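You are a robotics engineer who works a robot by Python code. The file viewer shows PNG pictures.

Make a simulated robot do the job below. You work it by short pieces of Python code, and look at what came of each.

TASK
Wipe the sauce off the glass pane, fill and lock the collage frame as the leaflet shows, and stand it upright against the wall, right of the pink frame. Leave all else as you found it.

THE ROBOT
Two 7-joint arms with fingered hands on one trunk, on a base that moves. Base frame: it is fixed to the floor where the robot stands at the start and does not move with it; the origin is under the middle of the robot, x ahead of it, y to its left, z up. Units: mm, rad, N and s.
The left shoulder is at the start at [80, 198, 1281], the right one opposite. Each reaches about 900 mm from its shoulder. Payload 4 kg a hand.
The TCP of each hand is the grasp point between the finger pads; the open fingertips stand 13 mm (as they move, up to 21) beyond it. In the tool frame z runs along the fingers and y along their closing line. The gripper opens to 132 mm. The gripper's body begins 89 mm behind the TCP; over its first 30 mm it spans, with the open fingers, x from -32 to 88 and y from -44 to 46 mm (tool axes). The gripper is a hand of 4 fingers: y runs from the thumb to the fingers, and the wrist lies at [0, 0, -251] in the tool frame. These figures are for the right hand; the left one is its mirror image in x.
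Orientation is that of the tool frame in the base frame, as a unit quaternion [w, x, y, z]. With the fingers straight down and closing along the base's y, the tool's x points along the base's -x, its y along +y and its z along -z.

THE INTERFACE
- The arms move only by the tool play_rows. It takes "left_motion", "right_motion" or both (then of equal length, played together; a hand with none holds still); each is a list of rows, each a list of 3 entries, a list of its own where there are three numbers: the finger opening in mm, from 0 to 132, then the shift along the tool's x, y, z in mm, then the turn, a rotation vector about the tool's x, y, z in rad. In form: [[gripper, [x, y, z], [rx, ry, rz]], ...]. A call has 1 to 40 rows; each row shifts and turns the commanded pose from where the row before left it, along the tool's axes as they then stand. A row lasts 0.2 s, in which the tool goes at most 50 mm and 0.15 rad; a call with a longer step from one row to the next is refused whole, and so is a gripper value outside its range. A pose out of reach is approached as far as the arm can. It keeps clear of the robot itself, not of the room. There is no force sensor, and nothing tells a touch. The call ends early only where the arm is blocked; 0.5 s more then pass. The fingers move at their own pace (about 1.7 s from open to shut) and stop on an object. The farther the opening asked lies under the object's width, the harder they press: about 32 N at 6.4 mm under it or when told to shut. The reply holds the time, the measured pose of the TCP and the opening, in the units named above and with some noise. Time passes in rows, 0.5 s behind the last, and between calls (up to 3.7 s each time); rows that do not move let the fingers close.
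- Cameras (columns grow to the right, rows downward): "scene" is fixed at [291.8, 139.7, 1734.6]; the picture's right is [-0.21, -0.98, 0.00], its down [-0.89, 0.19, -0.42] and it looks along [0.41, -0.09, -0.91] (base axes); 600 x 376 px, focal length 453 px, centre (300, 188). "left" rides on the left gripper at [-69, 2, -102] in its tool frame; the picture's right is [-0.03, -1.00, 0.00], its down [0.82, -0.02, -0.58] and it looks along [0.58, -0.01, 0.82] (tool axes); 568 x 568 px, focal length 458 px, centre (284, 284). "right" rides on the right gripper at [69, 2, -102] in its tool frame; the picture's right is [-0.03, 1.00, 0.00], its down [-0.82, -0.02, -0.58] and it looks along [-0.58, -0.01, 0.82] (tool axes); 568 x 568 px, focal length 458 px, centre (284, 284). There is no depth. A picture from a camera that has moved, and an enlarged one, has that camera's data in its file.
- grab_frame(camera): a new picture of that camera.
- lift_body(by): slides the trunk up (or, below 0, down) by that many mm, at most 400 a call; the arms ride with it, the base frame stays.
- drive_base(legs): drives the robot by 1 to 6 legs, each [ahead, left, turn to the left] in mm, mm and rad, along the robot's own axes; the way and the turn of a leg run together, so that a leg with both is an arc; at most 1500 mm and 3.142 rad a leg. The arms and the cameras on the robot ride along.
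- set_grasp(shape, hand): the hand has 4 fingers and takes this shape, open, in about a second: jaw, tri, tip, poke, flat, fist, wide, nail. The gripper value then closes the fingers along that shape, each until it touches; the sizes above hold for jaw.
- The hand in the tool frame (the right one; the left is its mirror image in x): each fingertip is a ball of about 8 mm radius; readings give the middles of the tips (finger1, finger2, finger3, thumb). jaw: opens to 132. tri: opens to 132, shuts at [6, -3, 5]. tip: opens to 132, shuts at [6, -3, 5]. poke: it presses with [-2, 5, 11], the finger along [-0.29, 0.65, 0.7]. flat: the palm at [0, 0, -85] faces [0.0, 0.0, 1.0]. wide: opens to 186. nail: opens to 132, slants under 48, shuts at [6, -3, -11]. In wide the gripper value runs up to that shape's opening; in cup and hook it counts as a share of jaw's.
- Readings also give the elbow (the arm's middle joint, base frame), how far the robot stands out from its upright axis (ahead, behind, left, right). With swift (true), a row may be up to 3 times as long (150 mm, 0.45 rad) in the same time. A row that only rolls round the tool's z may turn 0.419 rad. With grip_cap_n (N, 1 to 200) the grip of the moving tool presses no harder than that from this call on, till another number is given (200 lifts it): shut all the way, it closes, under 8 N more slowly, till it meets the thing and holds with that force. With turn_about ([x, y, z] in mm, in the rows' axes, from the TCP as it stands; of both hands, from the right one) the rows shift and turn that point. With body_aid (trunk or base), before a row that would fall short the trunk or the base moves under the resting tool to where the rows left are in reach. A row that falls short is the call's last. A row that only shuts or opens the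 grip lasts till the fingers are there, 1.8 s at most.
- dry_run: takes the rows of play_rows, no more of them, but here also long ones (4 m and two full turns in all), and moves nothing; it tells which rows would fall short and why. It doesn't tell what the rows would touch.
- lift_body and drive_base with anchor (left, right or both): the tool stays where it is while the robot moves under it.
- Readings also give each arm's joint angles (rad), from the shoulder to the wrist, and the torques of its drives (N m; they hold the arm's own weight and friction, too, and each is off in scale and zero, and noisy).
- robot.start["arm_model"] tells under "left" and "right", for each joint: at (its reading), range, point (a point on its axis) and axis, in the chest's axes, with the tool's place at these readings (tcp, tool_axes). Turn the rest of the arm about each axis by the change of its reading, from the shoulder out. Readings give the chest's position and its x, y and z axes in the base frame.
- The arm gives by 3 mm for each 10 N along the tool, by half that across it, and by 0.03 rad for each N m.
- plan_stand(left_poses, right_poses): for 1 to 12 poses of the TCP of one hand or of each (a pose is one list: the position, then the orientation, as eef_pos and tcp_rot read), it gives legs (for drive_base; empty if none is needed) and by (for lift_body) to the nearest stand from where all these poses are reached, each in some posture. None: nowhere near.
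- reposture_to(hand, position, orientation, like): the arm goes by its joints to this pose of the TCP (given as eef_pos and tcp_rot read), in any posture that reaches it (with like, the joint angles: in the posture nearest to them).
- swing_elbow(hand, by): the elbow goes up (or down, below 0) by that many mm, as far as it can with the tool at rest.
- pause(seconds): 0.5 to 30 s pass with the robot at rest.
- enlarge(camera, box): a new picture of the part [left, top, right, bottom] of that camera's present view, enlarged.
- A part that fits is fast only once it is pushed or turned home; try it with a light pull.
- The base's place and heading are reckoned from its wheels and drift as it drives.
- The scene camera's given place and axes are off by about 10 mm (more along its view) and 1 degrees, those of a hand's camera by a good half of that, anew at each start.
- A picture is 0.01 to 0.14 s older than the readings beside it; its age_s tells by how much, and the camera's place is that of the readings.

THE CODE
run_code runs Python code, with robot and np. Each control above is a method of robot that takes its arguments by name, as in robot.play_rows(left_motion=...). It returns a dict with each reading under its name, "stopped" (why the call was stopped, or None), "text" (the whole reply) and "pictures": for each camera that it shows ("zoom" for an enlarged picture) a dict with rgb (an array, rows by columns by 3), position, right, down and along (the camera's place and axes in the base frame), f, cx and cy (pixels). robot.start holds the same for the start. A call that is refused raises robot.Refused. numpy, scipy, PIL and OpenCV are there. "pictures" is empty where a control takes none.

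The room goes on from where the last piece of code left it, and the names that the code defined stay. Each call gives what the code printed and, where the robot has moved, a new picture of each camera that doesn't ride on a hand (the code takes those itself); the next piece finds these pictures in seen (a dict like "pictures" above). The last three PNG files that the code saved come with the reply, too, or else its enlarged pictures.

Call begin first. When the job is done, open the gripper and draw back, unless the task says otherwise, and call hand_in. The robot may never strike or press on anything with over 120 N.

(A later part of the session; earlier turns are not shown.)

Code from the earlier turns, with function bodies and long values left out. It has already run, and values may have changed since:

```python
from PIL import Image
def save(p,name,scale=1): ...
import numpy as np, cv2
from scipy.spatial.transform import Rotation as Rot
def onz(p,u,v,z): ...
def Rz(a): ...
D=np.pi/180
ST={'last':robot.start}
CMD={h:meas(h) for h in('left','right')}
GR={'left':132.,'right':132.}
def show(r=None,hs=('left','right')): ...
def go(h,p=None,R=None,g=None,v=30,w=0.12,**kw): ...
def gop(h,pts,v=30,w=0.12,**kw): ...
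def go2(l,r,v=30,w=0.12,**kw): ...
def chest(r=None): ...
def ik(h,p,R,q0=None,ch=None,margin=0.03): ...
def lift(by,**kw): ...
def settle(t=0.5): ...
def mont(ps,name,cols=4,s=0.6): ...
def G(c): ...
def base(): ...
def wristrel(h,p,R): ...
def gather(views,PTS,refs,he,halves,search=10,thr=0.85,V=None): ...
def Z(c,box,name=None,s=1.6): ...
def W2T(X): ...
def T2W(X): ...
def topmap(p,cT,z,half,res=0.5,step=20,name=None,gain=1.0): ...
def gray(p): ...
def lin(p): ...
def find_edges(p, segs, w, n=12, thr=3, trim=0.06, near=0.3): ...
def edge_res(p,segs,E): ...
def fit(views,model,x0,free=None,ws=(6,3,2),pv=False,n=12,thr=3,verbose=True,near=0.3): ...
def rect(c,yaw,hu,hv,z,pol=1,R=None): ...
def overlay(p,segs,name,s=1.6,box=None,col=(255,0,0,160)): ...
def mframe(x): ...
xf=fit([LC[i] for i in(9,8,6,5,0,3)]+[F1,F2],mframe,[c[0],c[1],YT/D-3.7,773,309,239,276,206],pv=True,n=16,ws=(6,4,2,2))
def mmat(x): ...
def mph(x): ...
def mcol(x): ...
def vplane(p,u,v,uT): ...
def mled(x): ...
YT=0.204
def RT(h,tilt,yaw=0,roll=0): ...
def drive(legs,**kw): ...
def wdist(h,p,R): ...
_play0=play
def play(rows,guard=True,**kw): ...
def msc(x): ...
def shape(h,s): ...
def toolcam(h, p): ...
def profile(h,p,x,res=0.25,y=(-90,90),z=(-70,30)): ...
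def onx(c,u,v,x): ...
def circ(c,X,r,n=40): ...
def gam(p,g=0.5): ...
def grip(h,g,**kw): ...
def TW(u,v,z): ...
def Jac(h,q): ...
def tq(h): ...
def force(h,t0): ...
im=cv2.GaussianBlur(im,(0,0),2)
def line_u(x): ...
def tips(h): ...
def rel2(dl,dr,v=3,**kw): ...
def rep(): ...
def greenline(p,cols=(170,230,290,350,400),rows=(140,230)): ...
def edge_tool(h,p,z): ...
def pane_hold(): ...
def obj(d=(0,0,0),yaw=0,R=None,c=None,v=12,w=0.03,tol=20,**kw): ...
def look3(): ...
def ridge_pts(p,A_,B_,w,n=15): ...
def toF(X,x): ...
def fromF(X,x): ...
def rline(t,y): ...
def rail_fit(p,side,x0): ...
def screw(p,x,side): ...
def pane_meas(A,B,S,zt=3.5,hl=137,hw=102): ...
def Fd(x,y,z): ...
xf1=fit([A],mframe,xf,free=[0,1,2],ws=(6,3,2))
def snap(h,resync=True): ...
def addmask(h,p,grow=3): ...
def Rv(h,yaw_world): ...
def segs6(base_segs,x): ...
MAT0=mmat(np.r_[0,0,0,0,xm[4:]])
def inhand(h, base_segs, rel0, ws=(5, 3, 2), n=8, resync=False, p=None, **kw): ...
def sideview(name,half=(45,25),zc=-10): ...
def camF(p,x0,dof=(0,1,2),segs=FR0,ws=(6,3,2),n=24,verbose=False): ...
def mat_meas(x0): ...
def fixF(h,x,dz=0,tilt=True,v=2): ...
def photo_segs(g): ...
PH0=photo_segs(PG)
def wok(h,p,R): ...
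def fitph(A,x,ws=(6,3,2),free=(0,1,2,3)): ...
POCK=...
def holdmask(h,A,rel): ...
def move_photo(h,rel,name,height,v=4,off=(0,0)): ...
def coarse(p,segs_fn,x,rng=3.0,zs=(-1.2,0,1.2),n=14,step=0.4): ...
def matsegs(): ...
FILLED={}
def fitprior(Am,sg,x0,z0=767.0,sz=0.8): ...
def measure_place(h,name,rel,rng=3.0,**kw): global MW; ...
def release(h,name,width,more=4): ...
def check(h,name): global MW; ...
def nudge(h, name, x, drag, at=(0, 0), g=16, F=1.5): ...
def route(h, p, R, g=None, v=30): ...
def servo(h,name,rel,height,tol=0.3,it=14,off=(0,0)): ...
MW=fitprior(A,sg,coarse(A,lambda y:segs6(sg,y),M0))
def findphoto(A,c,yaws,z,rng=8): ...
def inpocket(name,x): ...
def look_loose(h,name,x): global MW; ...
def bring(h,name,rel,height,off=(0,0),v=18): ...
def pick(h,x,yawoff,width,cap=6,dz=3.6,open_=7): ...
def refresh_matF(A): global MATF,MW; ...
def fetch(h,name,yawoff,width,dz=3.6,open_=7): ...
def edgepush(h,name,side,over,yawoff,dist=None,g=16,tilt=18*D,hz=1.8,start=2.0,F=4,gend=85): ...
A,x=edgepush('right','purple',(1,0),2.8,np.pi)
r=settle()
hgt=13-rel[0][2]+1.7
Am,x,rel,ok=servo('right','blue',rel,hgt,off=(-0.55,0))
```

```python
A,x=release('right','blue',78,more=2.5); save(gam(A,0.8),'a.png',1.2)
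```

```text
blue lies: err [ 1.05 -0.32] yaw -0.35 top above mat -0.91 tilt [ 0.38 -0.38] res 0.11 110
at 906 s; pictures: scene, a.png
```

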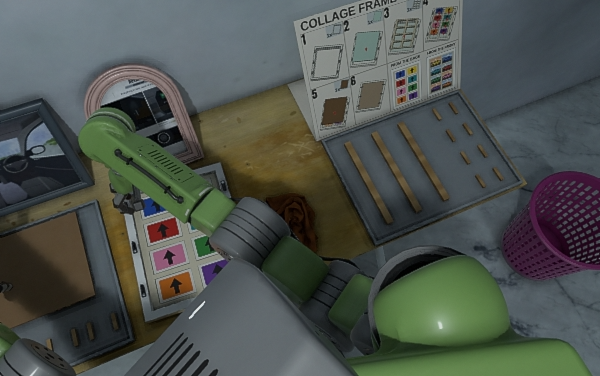

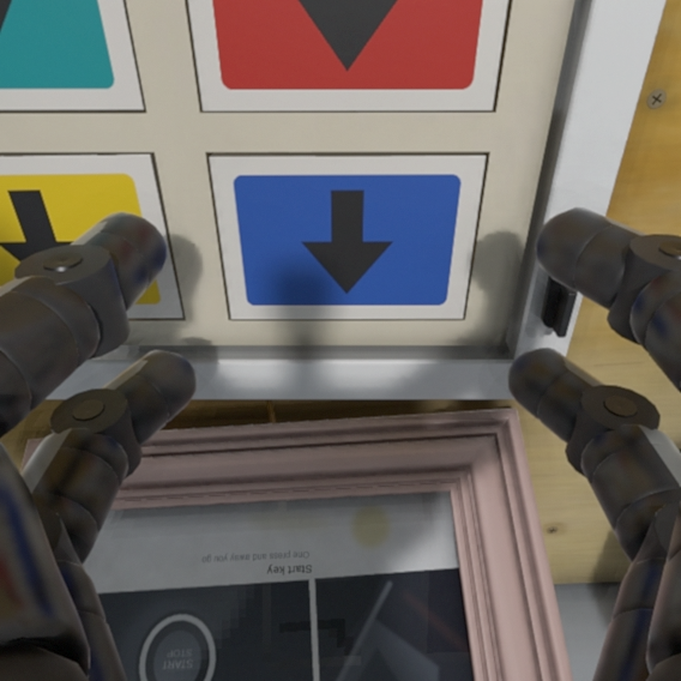

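```python
go('right',TW(730,-120,835),v=30)
lift(90)
shape('left','wide')
route('left',TW(765,185,935),RT('left',18*D,-10*D)); settle()
A=snap('left'); save(A,'a.png',1.6); show()
xf1=fit([A],mframe,xf1,free=[0,1,2],ws=(6,3,2)); print(xf1[:3])
MW=fit([A],lambda y:segs6(MAT0,y),MW,free=[0,1,2],ws=(3,2),n=6)
for k,(a,b) in POCK.items():
    x=fit([A],lambda y:segs6(PH0[4:],y),np.r_[fromF([a,b,0],MW)[:2],MW[2],MW[3],0,0],ws=(4,2),n=10,verbose=False); inpocket(k,x)
```

```text
left pos [712.6 336.  934.8] err [-0.7   1.24 -0.3 ] rot err [ 0.12 -0.18  0.18] open 185.9 q [-0.291, -0.415, 1.518, 0.897, 0.665, -2.077, 2.389] elb [341.2, 362.8, 1080.6]
right pos [738.7  30.7 925.6] err [ 0.6 -0.1  0.1] rot err [ 0.11  0.01 -0.  ] open 80.0 q [0.086, -0.319, 1.684, 0.518, 0.927, -2.419, -0.674] elb [438.1, -5.5, 1121.7]
stopped None t 916.8 base [203.0, 161.5, 0.195] chest [205.8, 160.9, 1276.9]
fit n 94 med|r| 0.56 inl 0.81
[646.09 306.46   7.41]
fit n 215 med|r| 0.49 inl 0.92
blue err [0.57 0.15] yaw 0.13 top above mat 0.83 tilt [ 0.41 -0.68]
yellow err [ 0.48 -0.19] yaw 0.70 top above mat 0.57 tilt [-0.77 -0.09]
red err [0.45 0.03] yaw 0.02 top above mat 0.48 tilt [ 0.16 -0.25]
teal err [0.18 0.15] yaw -0.15 top above mat 0.74 tilt [-0.11 -0.12]
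pink err [ 0.1  -0.27] yaw 0.41 top above mat 0.56 tilt [ 0.19 -0.03]
green err [0.47 0.42] yaw -0.01 top above mat 0.94 tilt [ 0.13 -0.04]
orange err [-0.45 -0.42] yaw -0.15 top above mat 0.43 tilt [ 0.06 -0.02]
purple err [0.53 0.08] yaw 0.03 top above mat 0.82 tilt [ 0.21 -0.12]
at 917 s; pictures: scene, a.png
```

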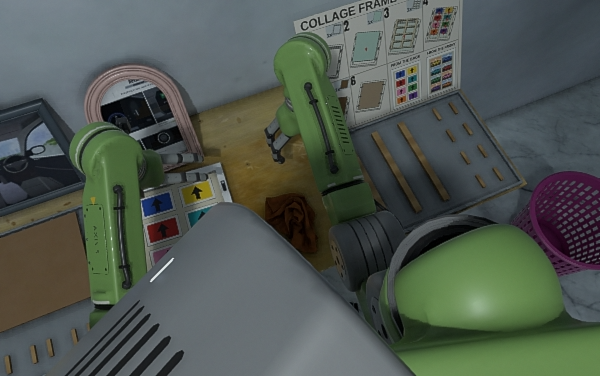

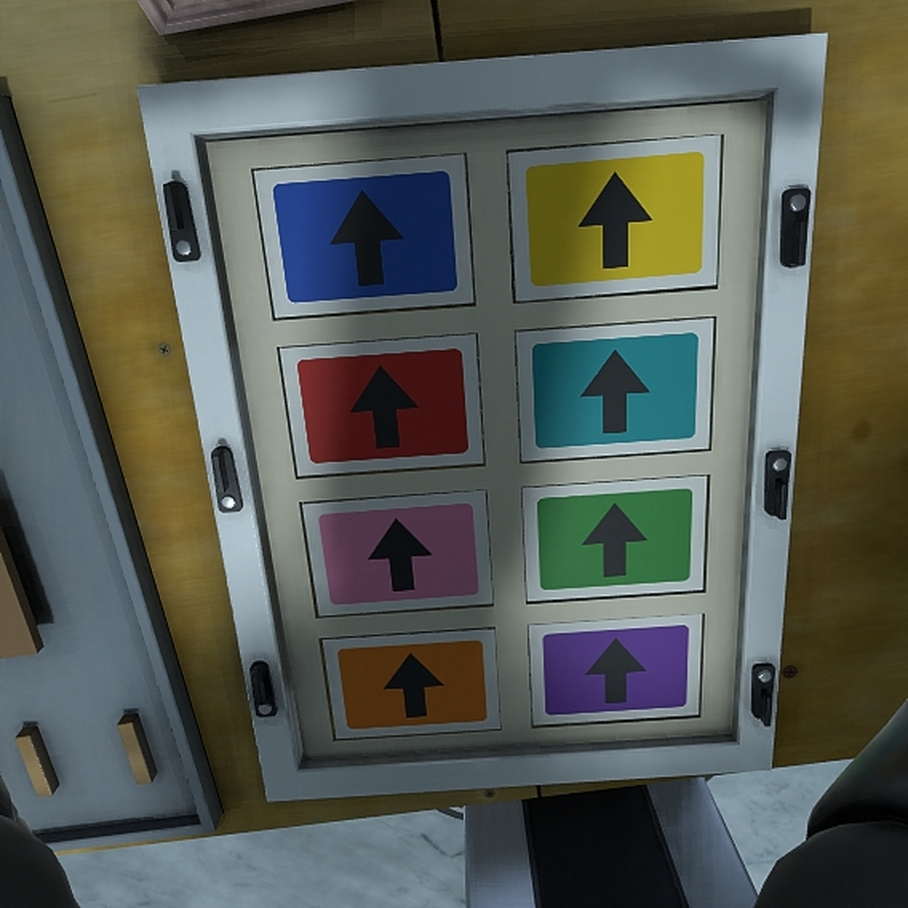

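```python
route('left',TW(770,520,930),RT('left',22*D,0)); settle()
A=snap('left'); 
go('left',TW(740,600,880),RT('left',40*D,-40*D)); settle(); A2=snap('left')
def mbd(x): return rect(x[:2],x[2]*D,x[4]/2,x[5]/2,x[3],0)
c=TW(743,522,0); xb=fit([A,A2],mbd,[c[0],c[1],YT/D+90,773.6,273,203],ws=(12,6,3,2),n=16,pv=True,near=0.1); print(xb,W2T(np.r_[xb[:2],0]))
overlay(A,mbd(xb),'a.png',1.4); overlay(A2,mbd(xb),'b.png',1.4)
topmap(gam(A,0.7),[770,520],764,(170,190),0.4,step=20,name='c.png')
```

```text
fit n 100 med|r| 0.07 inl 1.0
[624.94 660.81 101.61 776.32 270.93 201.72] [745.85 520.5    0.  ]
at 923 s; pictures: scene, a.png, b.png, c.png
```

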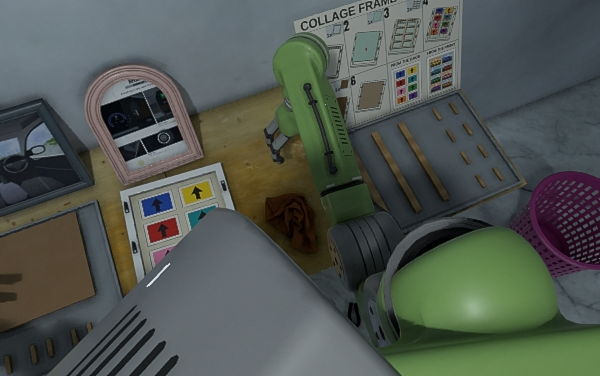

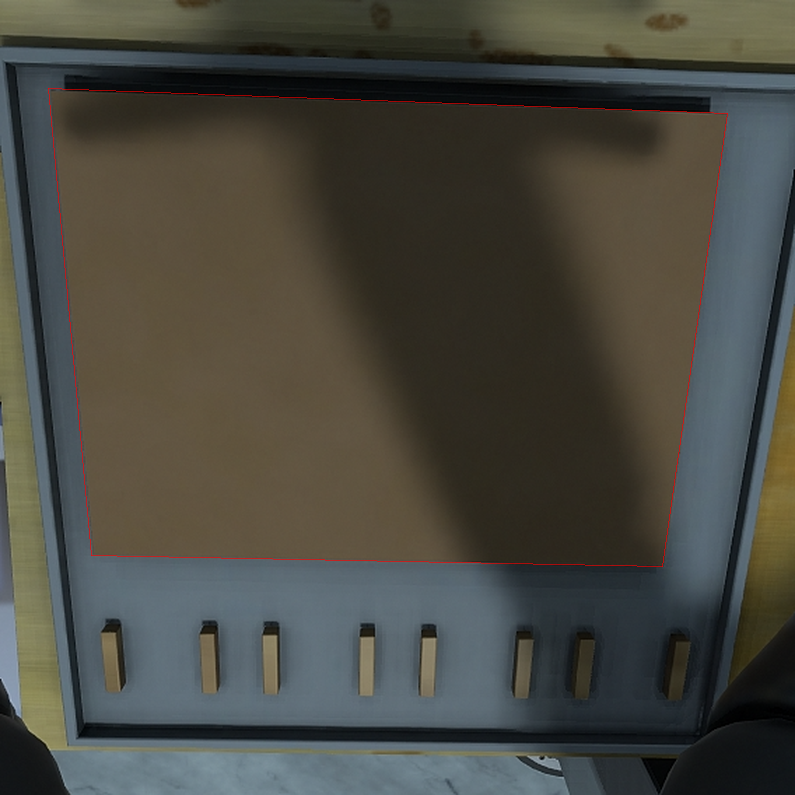

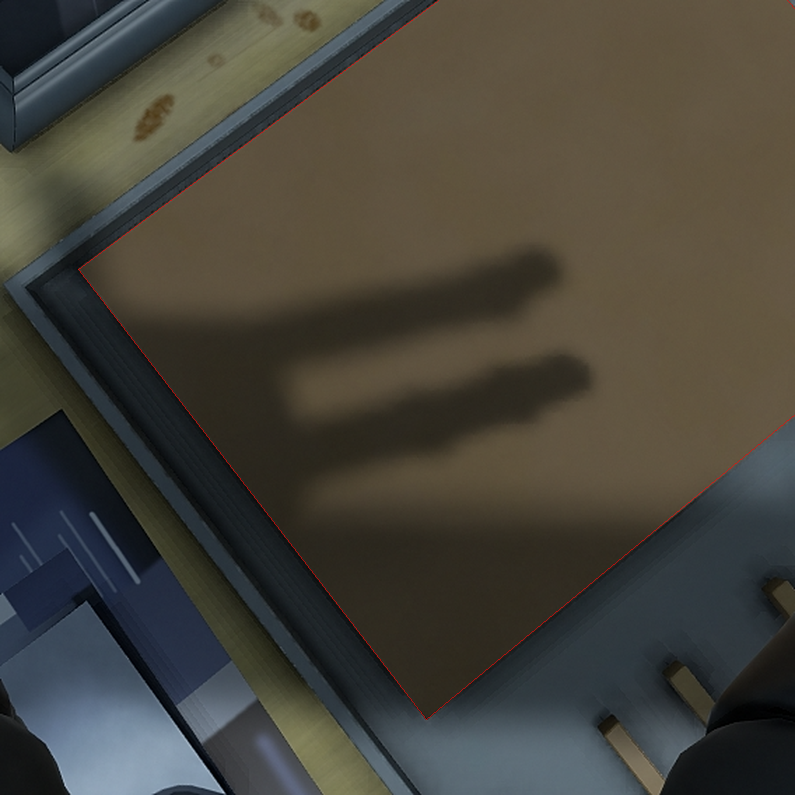

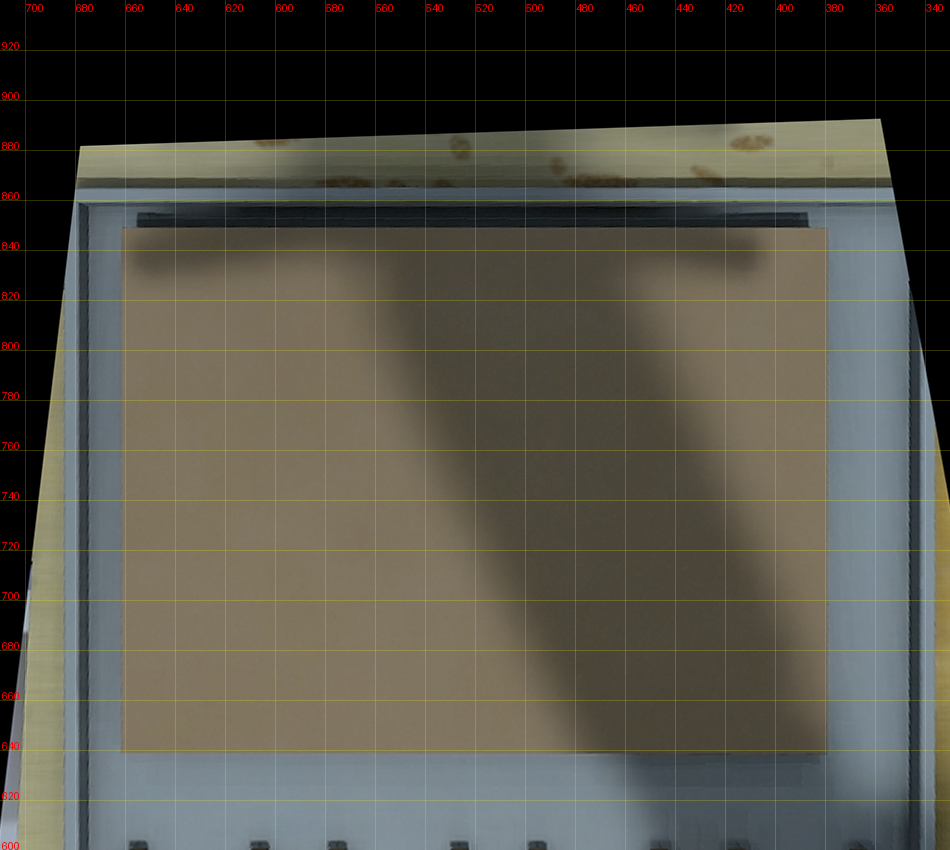

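```python
xb=fit([A,A2],mbd,np.r_[xb[:3],774,273,203],free=[0,1,2,4,5],ws=(4,2),n=16,pv=True); print(xb,W2T(np.r_[xb[:2],0]))
shape('left','jaw')
for bu,bv,hd in[(290,230,40),(280,215,42),(270,220,38)]:
    ch=(TW(bu,bv,1225),Rz(YT+hd*D)); print(bu,bv,hd)
    for (u,v,z,yw) in[(745.5,520.5,777,0),(745.5,520.5,840,0),(700,480,840,-25),(690,520,840,-50)]:
        e=Rz(yw*D)@np.array([128,0,0.])
        pl,pr=TW(u-e[0],v-e[1],z),TW(u+e[0],v+e[1],z)
        ql,el=ik('left',pl,RT('left',0,yw*D),[0,-0.3,1.4,0.6,0.8,-2,1.4],ch); qr,er=ik('right',pr,RT('right',0,np.pi+yw*D),[0,0.2,1.0,0.5,0.8,-2,0],ch)
        rl=np.hypot(*(ch[1].T@(pl-ch[0])-[78.5,197,0])[:2]); rr=np.hypot(*(ch[1].T@(pr-ch[0])-[78.5,-198,0])[:2])
        print('  ',ql,round(el,1),int(rl),qr,round(er,1),int(rr))
```

```text
fit n 100 med|r| 0.08 inl 1.0
[624.87 660.4  101.61 774.   273.26 203.46] [745.7  520.11   0.  ]
290 230 40
   [-0.48 -0.43  1.54  0.57  0.7  -2.07  2.05] 0.0 403 [-0.08  0.5   0.72  0.39  0.64 -1.96 -0.15] 0.0 557
   [-0.48 -0.43  1.63  0.64  0.86 -2.33  2.21] 0.0 403 [-0.08  0.48  0.88  0.36  0.75 -2.15 -0.04] 0.0 557
   [-0.42 -0.57  1.63  0.82  0.91 -2.4   1.77] 0.0 374 [-0.02 -0.16  1.47  0.51  0.84 -2.3   0.42] 0.0 450
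   [-0.25 -0.29  1.53  0.59  0.86 -2.33  1.11] 0.0 427 [-0.09 -0.37  1.63  0.55  0.83 -2.29  0.92] 0.0 415
280 215 42
   [-0.48 -0.31  1.49  0.49  0.69 -2.05  2.01] 0.0 424 [-0.05  0.58  0.64  0.36  0.62 -1.93 -0.16] 0.0 567
   [-0.48 -0.32  1.61  0.51  0.82 -2.27  2.14] 0.0 424 [-0.05  0.56  0.81  0.35  0.73 -2.12 -0.06] 0.0 567
   [-0.42 -0.47  1.63  0.69  0.88 -2.35  1.7 ] 0.0 396 [ 0.01 -0.09  1.42  0.48  0.83 -2.28  0.42] 0.0 460
   [-0.26 -0.15  1.45  0.53  0.85 -2.31  1.08] 0.0 450 [-0.05 -0.31  1.62  0.48  0.81 -2.26  0.9 ] 0.0 426
270 220 38
   [-0.43 -0.35  1.51  0.51  0.69 -2.06  2.03] 0.0 418 [-0.11  0.73  0.48  0.33  0.59 -1.87 -0.21] 0.0 585
   [-0.43 -0.35  1.62  0.55  0.83 -2.29  2.17] 0.0 418 [-0.11  0.69  0.67  0.32  0.7  -2.07 -0.1 ] 0.0 585
   [-0.37 -0.5   1.63  0.73  0.89 -2.37  1.73] 0.0 389 [-0.05  0.01  1.35  0.44  0.82 -2.26  0.4 ] 0.0 479
   [-0.21 -0.2   1.48  0.55  0.85 -2.32  1.09] 0.0 442 [-0.11 -0.2   1.56  0.43  0.8  -2.24  0.88] 0.0 444
at 924 s; pictures: scene
```

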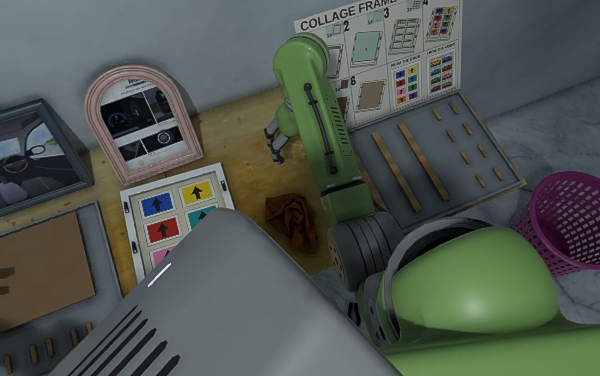

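```python
go2((TW(700,420,900),RT('left',0,-42*D),84),(TW(720,-100,900),RT('right',0,138*D),84))
def drive_to(u,v,hd,**kw):
    b,a=base(); d=Rz(-a)@(TW(u,v,0)-b); turn=YT+hd*D-a
    # an arc leg: solve for the leg that ends at d
    if abs(turn)<1e-3: leg=d[:2]
    else:
        M=np.array([[np.sin(turn),-(1-np.cos(turn))],[1-np.cos(turn),np.sin(turn)]])/turn; leg=np.linalg.solve(M,d[:2])
    return drive([[leg[0],leg[1],turn]],**kw)
drive_to(280,215,42); show()
lift(1230-chest()[0][2]); print(W2T(CMD['left'][0]),W2T(CMD['right'][0]))
```

```text
base T [275.55 216.87] heading rel 43.08642619383791
left pos [247.5 825.5 901.5] err [0. 0. 0.] rot err [0. 0. 0.] open 82.9 q [0.281, -0.417, 1.581, 0.763, 0.972, -2.48, 1.539] elb [145.6, 540.6, 1081.9]
right pos [687.7 545.5 899.4] err [0. 0. 0.] rot err [0. 0. 0.] open 82.5 q [0.038, -0.384, 1.606, 0.672, 0.922, -2.417, 0.037] elb [501.8, 302.6, 1087.7]
stopped None t 929.7 base [225.9, 268.2, 0.956] chest [230.8, 268.5, 1268.6]
[409.44 759.4  862.6 ] [784.64 394.73 861.1 ]
at 931 s; pictures: scene
```

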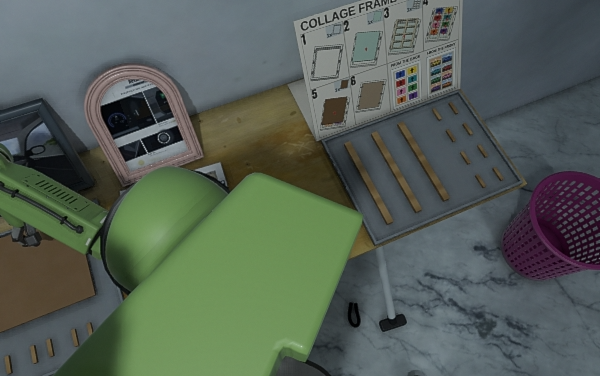

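```python
RLb=RT('left',0,0); RRb=RT('right',0,np.pi)
go2((TW(600,640,860),RLb,None),(TW(830,410,860),RRb,None)); settle()
A=addmask('left',snap('left')); B=addmask('right',snap('right'))
xb=fit([A,B],mbd,xb,free=[0,1,2],ws=(20,8,3,2),n=30,near=0.1,thr=5); print(xb,W2T(np.r_[xb[:2],0]))
I1=overlay(gam(A,0.8),mbd(xb),None,1.2); I2=overlay(gam(B,0.8),mbd(xb),None,1.2); Image.fromarray(np.hstack([np.array(I1),np.array(I2)])).save('a.png')
```

```text
fit n 35 med|r| 0.34 inl 0.86
[625.1  660.94 101.22 774.   273.26 203.46] [746.04 520.59   0.  ]
at 935 s; pictures: scene, a.png
```

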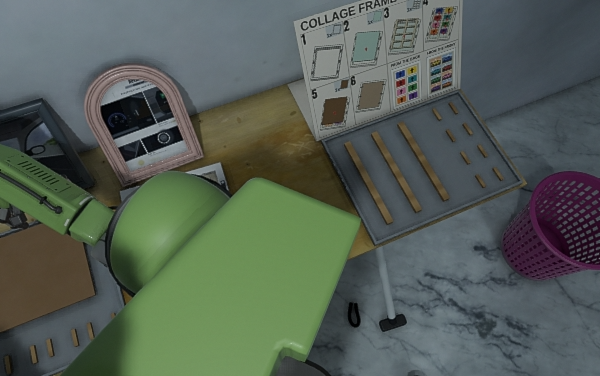

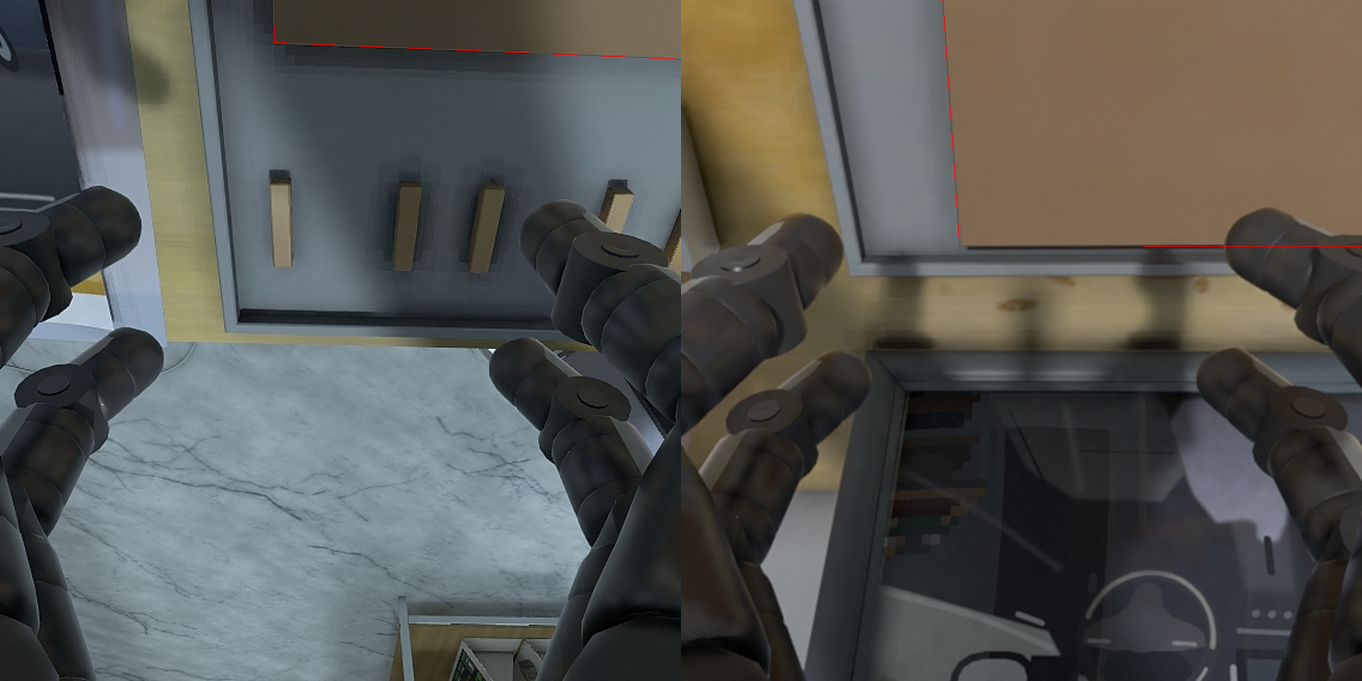

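```python
print('dark frame bottom',W2T(onz(B,(1000-681)/1.2,351/1.2,752)),W2T(onz(B,(1200-681)/1.2,350/1.2,752)))
yb=(xb[2]-90)*D-YT; RLb=RT('left',0,yb); RRb=RT('right',0,np.pi+yb); eb=Rz(YT+yb)@np.array([1.,0,0]); cb=np.r_[xb[:2],0]
go2((cb-eb*130.7+[0,0,850],RLb,None),(cb+eb*130+[0,0,850],RRb,None),v=20)
go2((cb-eb*130.7+[0,0,795],RLb,None),(cb+eb*130+[0,0,795],RRb,None),v=10); settle(); show()
A=addmask('left',snap('left')); B=addmask('right',snap('right'))
def edge_line(p,c,e,half,z,w=12):
    t=np.array([-e[1],e[0],0]); a=np.r_[c[:2],z]+e*half; sg=[(a-t*32,a+t*32,0)]
    E=find_edges(p,sg,w,20,5,near=0.1); P=np.array([onz(p,*q[2],z)-a for q in E]); o,ang,r=rline(P@t,P@e); return o,ang,r,len(P)
print(edge_line(A,cb,-eb,101.7,774),edge_line(B,cb,eb,101.7,774))
I1=overlay(gam(A,0.8),mbd(xb),None,1.2); I2=overlay(gam(B,0.8),mbd(xb),None,1.2); Image.fromarray(np.hstack([np.array(I1),np.array(I2)])).save('a.png')
```

```text
dark frame bottom [910.72 395.17 752.  ] [910.36 489.53 752.  ]
left pos [494.4 635.9 794.3] err [-2.5   0.38 -0.7 ] rot err [-0.1  -0.13  0.38] open 83.0 q [-0.494, -0.314, 1.473, 0.62, 0.789, -2.218, 2.1] elb [219.7, 497.8, 1021.7]
right pos [752.2 687.7 795.2] err [-0.42  1.48  0.2 ] rot err [-0.1  -0.13  0.15] open 82.5 q [-0.026, 0.511, 0.819, 0.314, 0.663, -2.009, -0.12] elb [575.6, 429.9, 1062.8]
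stopped None t 939.2 base [225.9, 268.2, 0.956] chest [233.0, 270.1, 1214.4]
(np.float64(-0.1769371272518724), np.float64(-0.47528943601820156), np.float64(0.07154830925312555), 14) (np.float64(-0.7430271010214781), np.float64(-0.5326227182029671), np.float64(0.010102573714005136), 20)
at 939 s; pictures: scene, a.png
```

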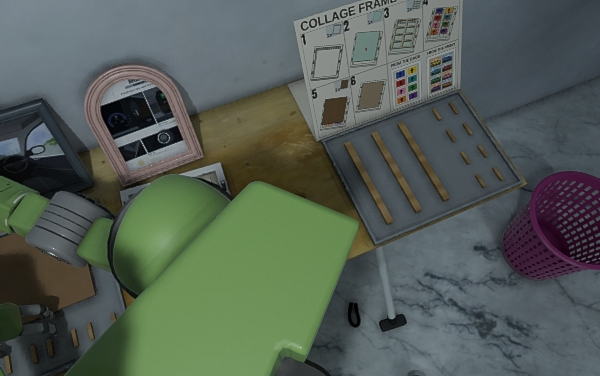

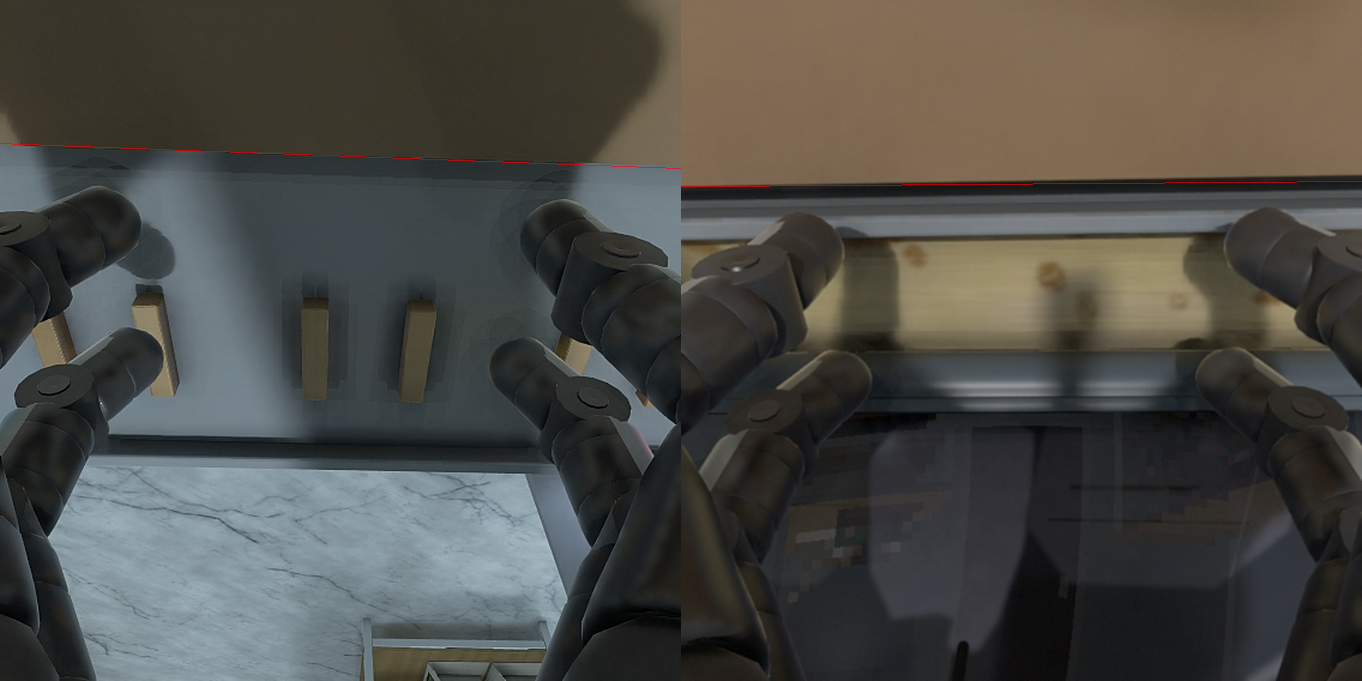

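```python
import inspect
print(cb,eb,yb,xb,xf,xf1)
show()
```

```text
[625.1  660.94   0.  ] [0.98 0.19 0.  ] -0.008256541903042813 [625.1  660.94 101.22 774.   273.26 203.46] [645.22 308.29   7.49 773.37 309.52 239.68 275.92 206.09] [646.09 306.46   7.41 773.37 309.52 239.68 275.92 206.09]
left pos [494.4 635.9 794.3] err [-1.18 -0.84  0.09] rot err [-0.03 -0.11  0.19] open 83.0 q [-0.494, -0.314, 1.473, 0.62, 0.789, -2.218, 2.1] elb [219.7, 497.8, 1021.7]
right pos [752.2 687.7 795.2] err [0.45 0.71 0.52] rot err [-0.14  0.1   0.03] open 82.5 q [-0.026, 0.511, 0.819, 0.314, 0.663, -2.009, -0.12] elb [575.6, 429.9, 1062.8]
stopped None t 939.2 base [225.9, 268.2, 0.956] chest [233.0, 270.1, 1214.4]
at 939 s; pictures: none, as the robot has not moved
```

```python
pl=snap('left'); pr=snap('right')
print(edge_line(pl,cb,-eb,101.73,774),edge_line(pr,cb,eb,101.73,774))
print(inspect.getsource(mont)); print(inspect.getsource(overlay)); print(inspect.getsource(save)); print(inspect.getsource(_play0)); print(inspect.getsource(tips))
im=np.hstack([pl['rgb'],pr['rgb']]); save(im,'a')
print(tips('left'),tips('right'))
```

```text
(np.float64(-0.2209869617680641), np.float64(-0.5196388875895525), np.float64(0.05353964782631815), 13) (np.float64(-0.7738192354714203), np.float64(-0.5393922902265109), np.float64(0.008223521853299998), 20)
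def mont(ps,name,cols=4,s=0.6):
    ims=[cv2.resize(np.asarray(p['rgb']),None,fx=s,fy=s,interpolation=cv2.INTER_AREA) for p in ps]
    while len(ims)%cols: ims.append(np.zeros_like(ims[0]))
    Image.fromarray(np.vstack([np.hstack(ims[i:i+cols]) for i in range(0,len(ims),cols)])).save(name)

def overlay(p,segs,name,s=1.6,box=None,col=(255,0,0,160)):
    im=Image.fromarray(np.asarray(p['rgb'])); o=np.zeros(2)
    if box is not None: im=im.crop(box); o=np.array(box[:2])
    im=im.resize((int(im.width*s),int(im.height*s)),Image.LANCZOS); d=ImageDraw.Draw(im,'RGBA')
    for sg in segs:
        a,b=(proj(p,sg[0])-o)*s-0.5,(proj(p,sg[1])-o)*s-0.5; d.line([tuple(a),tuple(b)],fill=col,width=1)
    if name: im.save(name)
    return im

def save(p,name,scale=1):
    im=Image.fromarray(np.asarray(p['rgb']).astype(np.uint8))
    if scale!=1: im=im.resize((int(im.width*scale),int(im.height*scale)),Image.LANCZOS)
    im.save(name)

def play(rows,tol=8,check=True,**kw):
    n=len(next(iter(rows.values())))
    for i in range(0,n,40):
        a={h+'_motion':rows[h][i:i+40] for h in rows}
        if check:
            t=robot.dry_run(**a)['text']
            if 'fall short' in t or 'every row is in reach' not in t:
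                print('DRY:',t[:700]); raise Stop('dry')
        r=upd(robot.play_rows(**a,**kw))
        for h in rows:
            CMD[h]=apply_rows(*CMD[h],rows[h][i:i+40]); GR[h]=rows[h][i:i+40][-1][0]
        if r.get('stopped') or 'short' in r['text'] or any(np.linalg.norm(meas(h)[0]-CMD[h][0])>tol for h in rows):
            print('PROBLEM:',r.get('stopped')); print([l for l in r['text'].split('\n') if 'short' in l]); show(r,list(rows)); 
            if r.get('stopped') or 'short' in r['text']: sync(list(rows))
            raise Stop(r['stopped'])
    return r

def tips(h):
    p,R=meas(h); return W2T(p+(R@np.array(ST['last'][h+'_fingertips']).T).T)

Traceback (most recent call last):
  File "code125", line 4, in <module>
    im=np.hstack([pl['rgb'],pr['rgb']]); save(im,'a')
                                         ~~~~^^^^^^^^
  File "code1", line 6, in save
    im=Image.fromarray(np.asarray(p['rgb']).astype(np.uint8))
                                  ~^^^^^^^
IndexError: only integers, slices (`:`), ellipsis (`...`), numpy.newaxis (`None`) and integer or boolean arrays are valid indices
at 939 s; pictures: none, as the robot has not moved
```

```python
mont([pl,pr],'a.png',2,1.0)
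print(tips('left'),tips('right'))
```

```text
[[630.97 572.11 788.02]
 [594.97 572.17 788.56]
 [595.   472.27 788.48]
 [632.7  472.61 789.74]] [[858.01 570.64 789.96]
 [893.81 571.24 790.62]
 [893.55 471.04 790.64]
 [857.25 471.25 790.08]]
at 939 s; pictures: a.png
```

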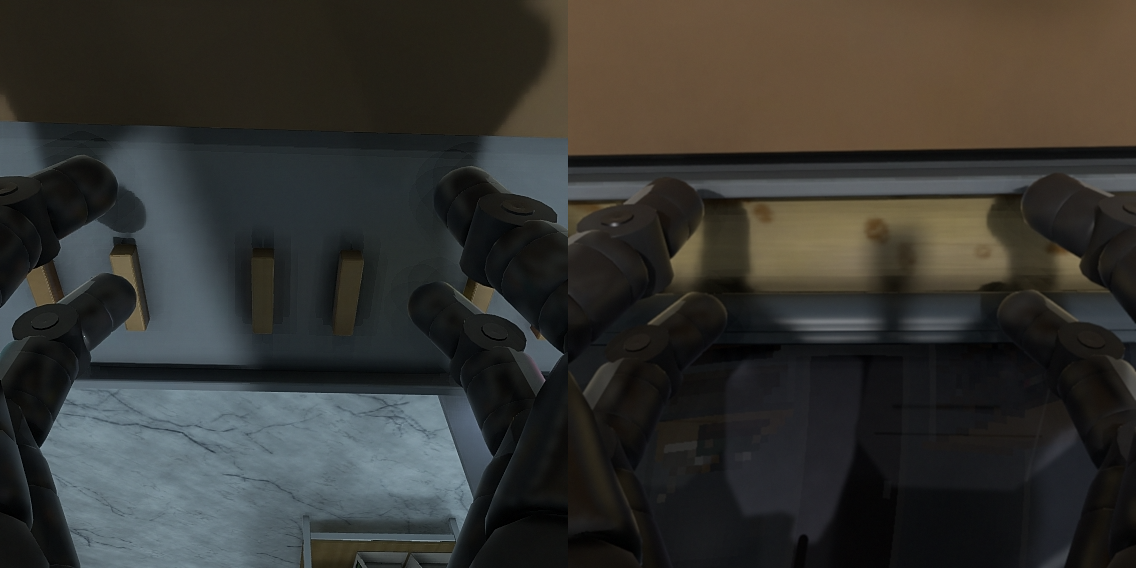

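```python
for z in (762,769):
    print(z,[W2T(onz(pl,*q,z))[:2].round(1) for q in [(252,250),(273,250),(253,333),(272,333),(340,250),(363,251),(110,247),(133,246),(130,330),(146,329),(36,268),(50,264),(45,305),(62,303),(478,285),(492,285),(468,310),(482,310)]])
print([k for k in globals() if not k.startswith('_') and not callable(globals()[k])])
```

```text
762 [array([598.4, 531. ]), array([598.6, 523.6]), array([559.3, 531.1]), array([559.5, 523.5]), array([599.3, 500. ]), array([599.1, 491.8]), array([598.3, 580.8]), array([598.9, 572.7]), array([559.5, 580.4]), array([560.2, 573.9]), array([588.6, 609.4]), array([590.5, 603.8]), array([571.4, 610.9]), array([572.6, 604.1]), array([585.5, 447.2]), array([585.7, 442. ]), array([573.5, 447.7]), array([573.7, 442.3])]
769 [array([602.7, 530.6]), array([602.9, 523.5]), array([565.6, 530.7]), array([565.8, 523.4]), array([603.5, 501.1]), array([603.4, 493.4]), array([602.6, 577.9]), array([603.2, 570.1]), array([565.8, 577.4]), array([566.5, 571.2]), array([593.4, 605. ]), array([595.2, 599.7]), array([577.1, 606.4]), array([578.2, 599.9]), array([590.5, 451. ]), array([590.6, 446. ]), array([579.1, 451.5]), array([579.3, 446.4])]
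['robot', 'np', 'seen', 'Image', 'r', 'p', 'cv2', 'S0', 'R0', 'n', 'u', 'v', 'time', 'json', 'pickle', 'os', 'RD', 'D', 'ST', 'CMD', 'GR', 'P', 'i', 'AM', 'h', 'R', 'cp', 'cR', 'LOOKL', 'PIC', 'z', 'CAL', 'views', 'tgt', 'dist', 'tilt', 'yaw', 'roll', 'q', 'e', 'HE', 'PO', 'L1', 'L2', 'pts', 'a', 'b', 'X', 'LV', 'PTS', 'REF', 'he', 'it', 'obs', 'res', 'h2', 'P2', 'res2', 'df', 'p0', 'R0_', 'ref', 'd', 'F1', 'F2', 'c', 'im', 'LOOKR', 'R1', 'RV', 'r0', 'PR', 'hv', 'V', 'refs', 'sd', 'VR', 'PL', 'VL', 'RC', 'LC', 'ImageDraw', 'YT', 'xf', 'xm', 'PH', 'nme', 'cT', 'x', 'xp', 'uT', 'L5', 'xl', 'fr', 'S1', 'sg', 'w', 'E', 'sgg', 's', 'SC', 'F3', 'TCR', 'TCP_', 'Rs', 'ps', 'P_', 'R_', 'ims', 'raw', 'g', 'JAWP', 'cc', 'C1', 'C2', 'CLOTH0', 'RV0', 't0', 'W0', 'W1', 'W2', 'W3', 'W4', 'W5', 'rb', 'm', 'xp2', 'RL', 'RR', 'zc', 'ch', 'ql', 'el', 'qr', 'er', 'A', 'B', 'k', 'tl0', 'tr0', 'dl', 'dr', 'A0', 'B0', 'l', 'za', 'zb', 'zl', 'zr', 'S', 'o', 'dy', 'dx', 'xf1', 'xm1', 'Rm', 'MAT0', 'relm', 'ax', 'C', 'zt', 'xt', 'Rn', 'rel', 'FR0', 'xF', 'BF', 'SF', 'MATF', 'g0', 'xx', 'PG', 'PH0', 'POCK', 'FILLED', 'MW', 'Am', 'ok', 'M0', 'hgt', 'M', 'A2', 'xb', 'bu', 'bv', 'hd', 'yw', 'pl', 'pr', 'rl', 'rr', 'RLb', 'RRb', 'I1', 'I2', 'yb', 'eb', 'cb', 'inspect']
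at 939 s; pictures: none, as the robot has not moved
```

```python
del_=obj(yaw=0.5*D)
go2((None,None,62),(None,None,62)); settle(1.0)
yb2=yb+0.5*D; eb=T2W(np.array([np.cos(yb2),np.sin(yb2),0])) if abs(yb)<0.05 else None
print(eb, CMD['left'][1][:,0], CMD['right'][1][:,0])
pl=snap('left'); pr=snap('right')
print(edge_line(pl,cb,-eb,101.73,774),edge_line(pr,cb,eb,101.73,774))
for h in('left','right'):
    t=tips(h); print(h,t.round(1), [( (T2W(q)-cb)@eb).round(1) for q in t])
mont([pl,pr],'a.png',2,1.0)
```

```text
[0.98 0.2  0.  ] [-0.98 -0.21  0.  ] [-0.98 -0.21 -0.  ]
(np.float64(0.7054198902292074), np.float64(0.06541737149447287), np.float64(0.04068230292196673), 15) (np.float64(0.3844421539291422), np.float64(0.06328870902492995), np.float64(0.00725403238866662), 20)
left [[632.2 560.4 790.1]
 [595.1 559.7 789.2]
 [596.1 482.9 789.3]
 [633.3 482.8 789.8]] [np.float64(-113.8), np.float64(-150.9), np.float64(-149.9), np.float64(-112.7)]
right [[858.2 560.8 791.2]
 [894.5 560.  791.1]
 [893.7 483.2 790.8]
 [857.2 482.5 790.8]] [np.float64(112.2), np.float64(148.5), np.float64(147.7), np.float64(111.2)]
at 942 s; pictures: scene, a.png
```

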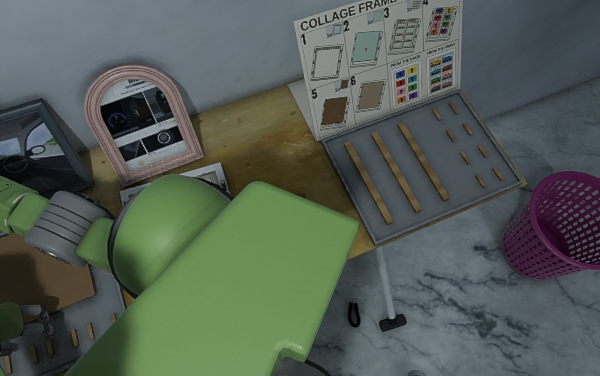

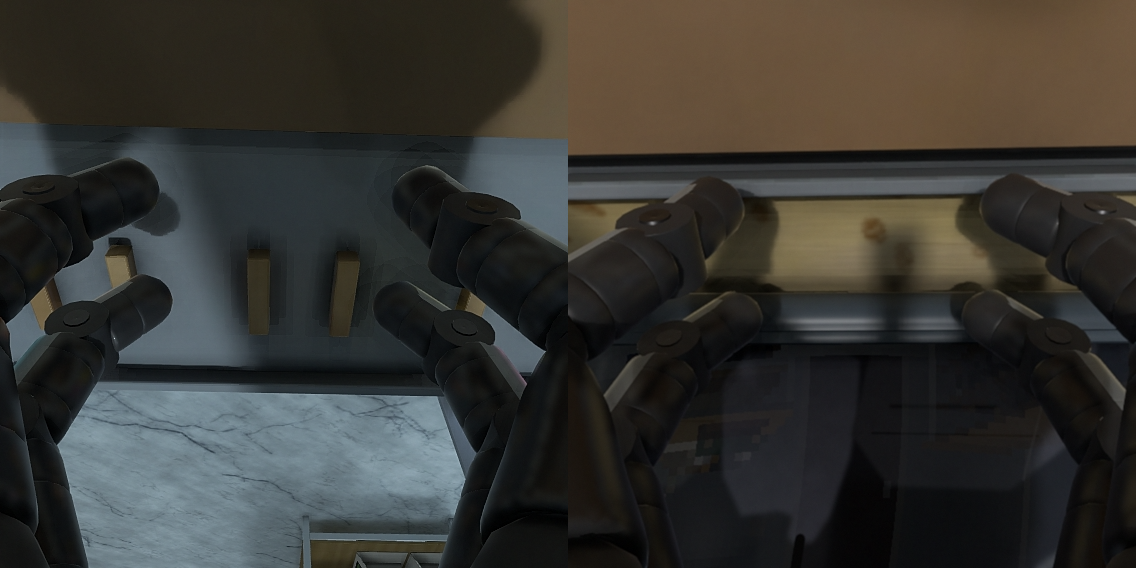

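```python
rel2((0,0,0),(0.8,0,0))
rel2((0,0,-9),(0,0,-10),v=5); settle(); tl0=tq('left'); tr0=tq('right')
print(tips('left')[:,2],tips('right')[:,2])
rel2((0,0,-5),(0,0,-5),v=3); settle(); rep(); print(tips('left')[:,2],tips('right')[:,2])
tl0=tq('left'); tr0=tq('right')
rel2((0,0,-3),(0,0,-3.3),v=2); settle(); rep(); print(tips('left').round(1),tips('right').round(1))
pl=snap('left',False); pr=snap('right',False); mont([pl,pr],'a.png',2,1.0)
print(W2T(pl['tool'][0]),W2T(pr['tool'][0]))
```

```text
[781.05 780.08 780.15 780.72] [781.08 780.85 780.52 780.65]
F [-1.2  -0.39  0.79] [ 0.67  0.25 -0.22] err [ 0.05 -1.78  1.58] [0.54 0.86 0.83] tipx [-18.3  18.8  17.7 -19.5] [ 18.  -18.3 -18.   18.5]
[776.29 775.47 775.51 775.93] [776.48 776.25 775.92 776.05]
F [ 0.33 -0.04 -0.4 ] [-0.01 -0.32  1.37] err [-0.37 -0.36  1.48] [-0.17  0.39  2.03] tipx [-18.3  18.8  17.7 -19.5] [ 18.  -18.3 -18.   18.5]
[[631.1 560.9 773.2]
 [594.  560.  772.3]
 [595.4 483.2 772.4]
 [632.6 483.3 772.9]] [[859.2 561.6 774.5]
 [895.5 560.8 774.3]
 [894.7 484.1 773.7]
 [858.1 483.3 773.8]]
[613.69 520.46 777.56] [875.47 522.57 779.18]
at 947 s; pictures: scene, a.png
```

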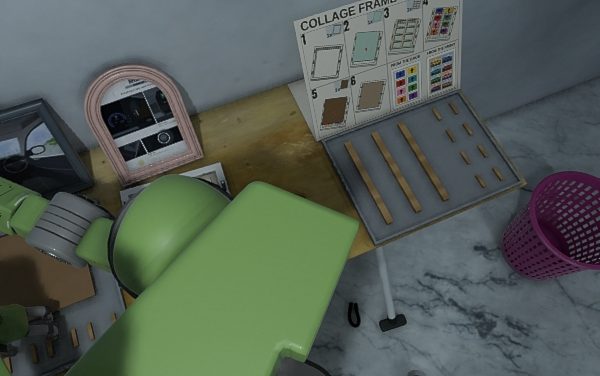

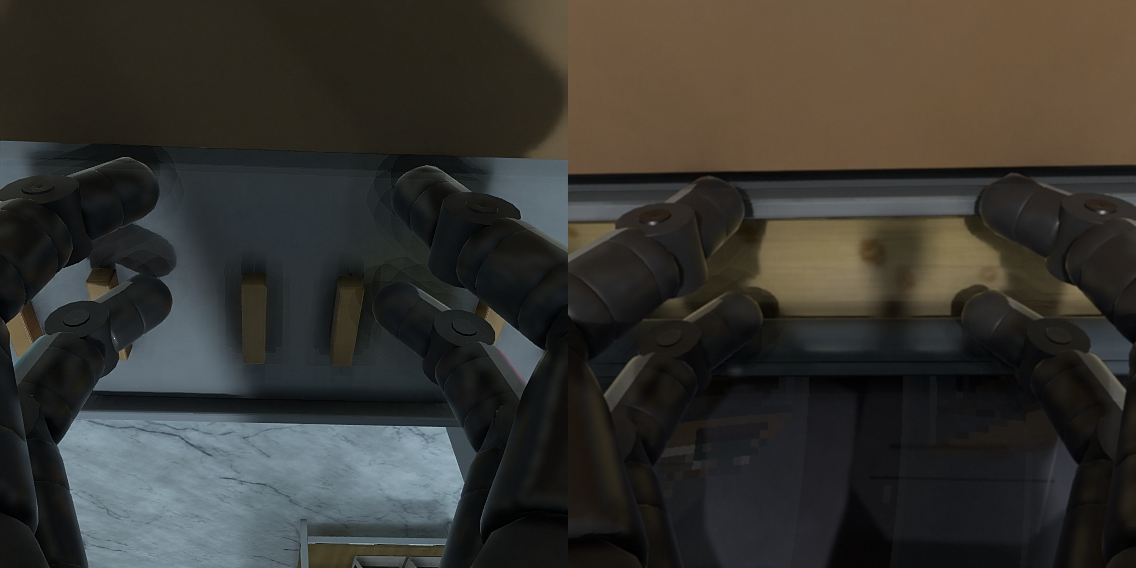

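```python
rel2((3,0,0),(-3.2,0,0),v=1.5); settle(); rep(); print(tips('left').round(1)[[0,3]],tips('right').round(1)[[0,3]])
rel2((0,0,-0.5),(0,0,-2),v=1); settle(); rep(); print(tips('left').round(1)[[0,3]],tips('right').round(1)[[0,3]])
pl=snap('left',False); pr=snap('right',False); mont([pl,pr],'a.png',2,1.0)
print(W2T(pl['tool'][0]),W2T(pr['tool'][0]))
```

```text
F [-0.26 -0.18 -0.08] [ 0.91 -0.47  3.  ] err [-0.22 -0.4   1.18] [-0.27 -0.25  1.03] tipx [-18.3  18.8  17.7 -19.5] [ 18.  -18.3 -18.   18.5]
[[634.2 560.9 772.9]
 [635.8 483.3 772.6]] [[855.6 561.  772.2]
 [855.2 482.6 772.5]]
F [-0.05  0.31 -0.4 ] [0.81 0.38 6.04] err [ 1.89 -0.12  0.08] [-1.11  0.12  2.93] tipx [-18.3  18.8  17.7 -19.5] [ 18.  -18.3 -18.   18.5]
[[636.3 561.2 771.3]
 [637.9 483.6 771. ]] [[854.8 560.3 773.5]
 [854.3 482.9 772.4]]
[617.75 521.78 776.45] [872.6  523.48 777.99]
at 950 s; pictures: scene, a.png
```

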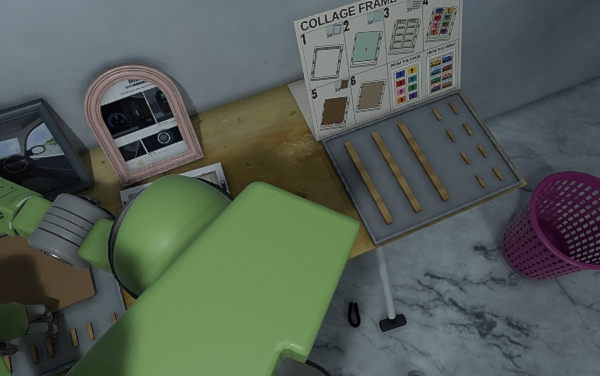

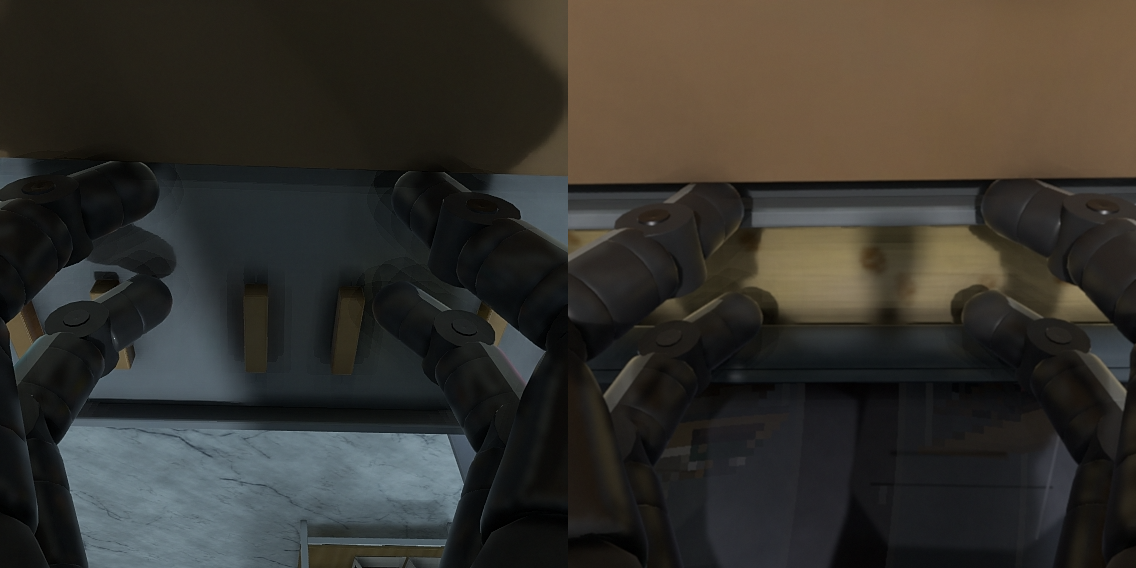

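```python
for i in range(3):
    rel2((3.5,0,0.3),(-3.5,0,0.0),v=1.2,tol=20); settle(); rep(); print(tips('left').round(1)[[0,3]].tolist(),tips('right').round(1)[[0,3]].tolist())
pl=snap('left',False); pr=snap('right',False); mont([pl,pr],'a.png',2,1.0)
print(W2T(pl['tool'][0]),W2T(pr['tool'][0]))
```

```text
F [-5.15 -0.34  1.2 ] [ 6.38 -0.46  2.38] err [-0.29 -1.62  1.18] [ 1.19 -0.24  0.63] tipx [-18.6  18.8  17.7 -17.6] [ 18.  -18.3 -18.   18.5]
[[637.9, 560.0, 771.4], [637.3, 481.8, 771.2]] [[853.6, 560.0, 771.0], [853.2, 482.6, 770.2]]
F [-14.42  -1.98   2.11] [15.03  0.52  0.76] err [-3.75 -0.91 -0.62] [ 3.59 -1.64  1.43] tipx [-18.4  18.8  17.7 -17.7] [ 18.3 -18.3 -18.   18.6]
[[637.9, 560.6, 772.1], [637.2, 482.2, 770.6]] [[852.3, 559.4, 770.8], [851.9, 480.7, 771.3]]
F [-25.6   -2.3    4.59] [24.32  0.03  0.33] err [-6.75 -0.51 -0.62] [ 7.7  -1.16  4.03] tipx [-17.5  18.8  17.7 -17.7] [ 18.3 -18.3 -18.   18. ]
[[637.4, 560.8, 769.9], [637.8, 482.7, 770.7]] [[853.0, 559.9, 773.5], [853.1, 482.5, 773.3]]
[620.24 521.72 776.67] [870.44 521.2  778.6 ]
at 954 s; pictures: scene, a.png
```

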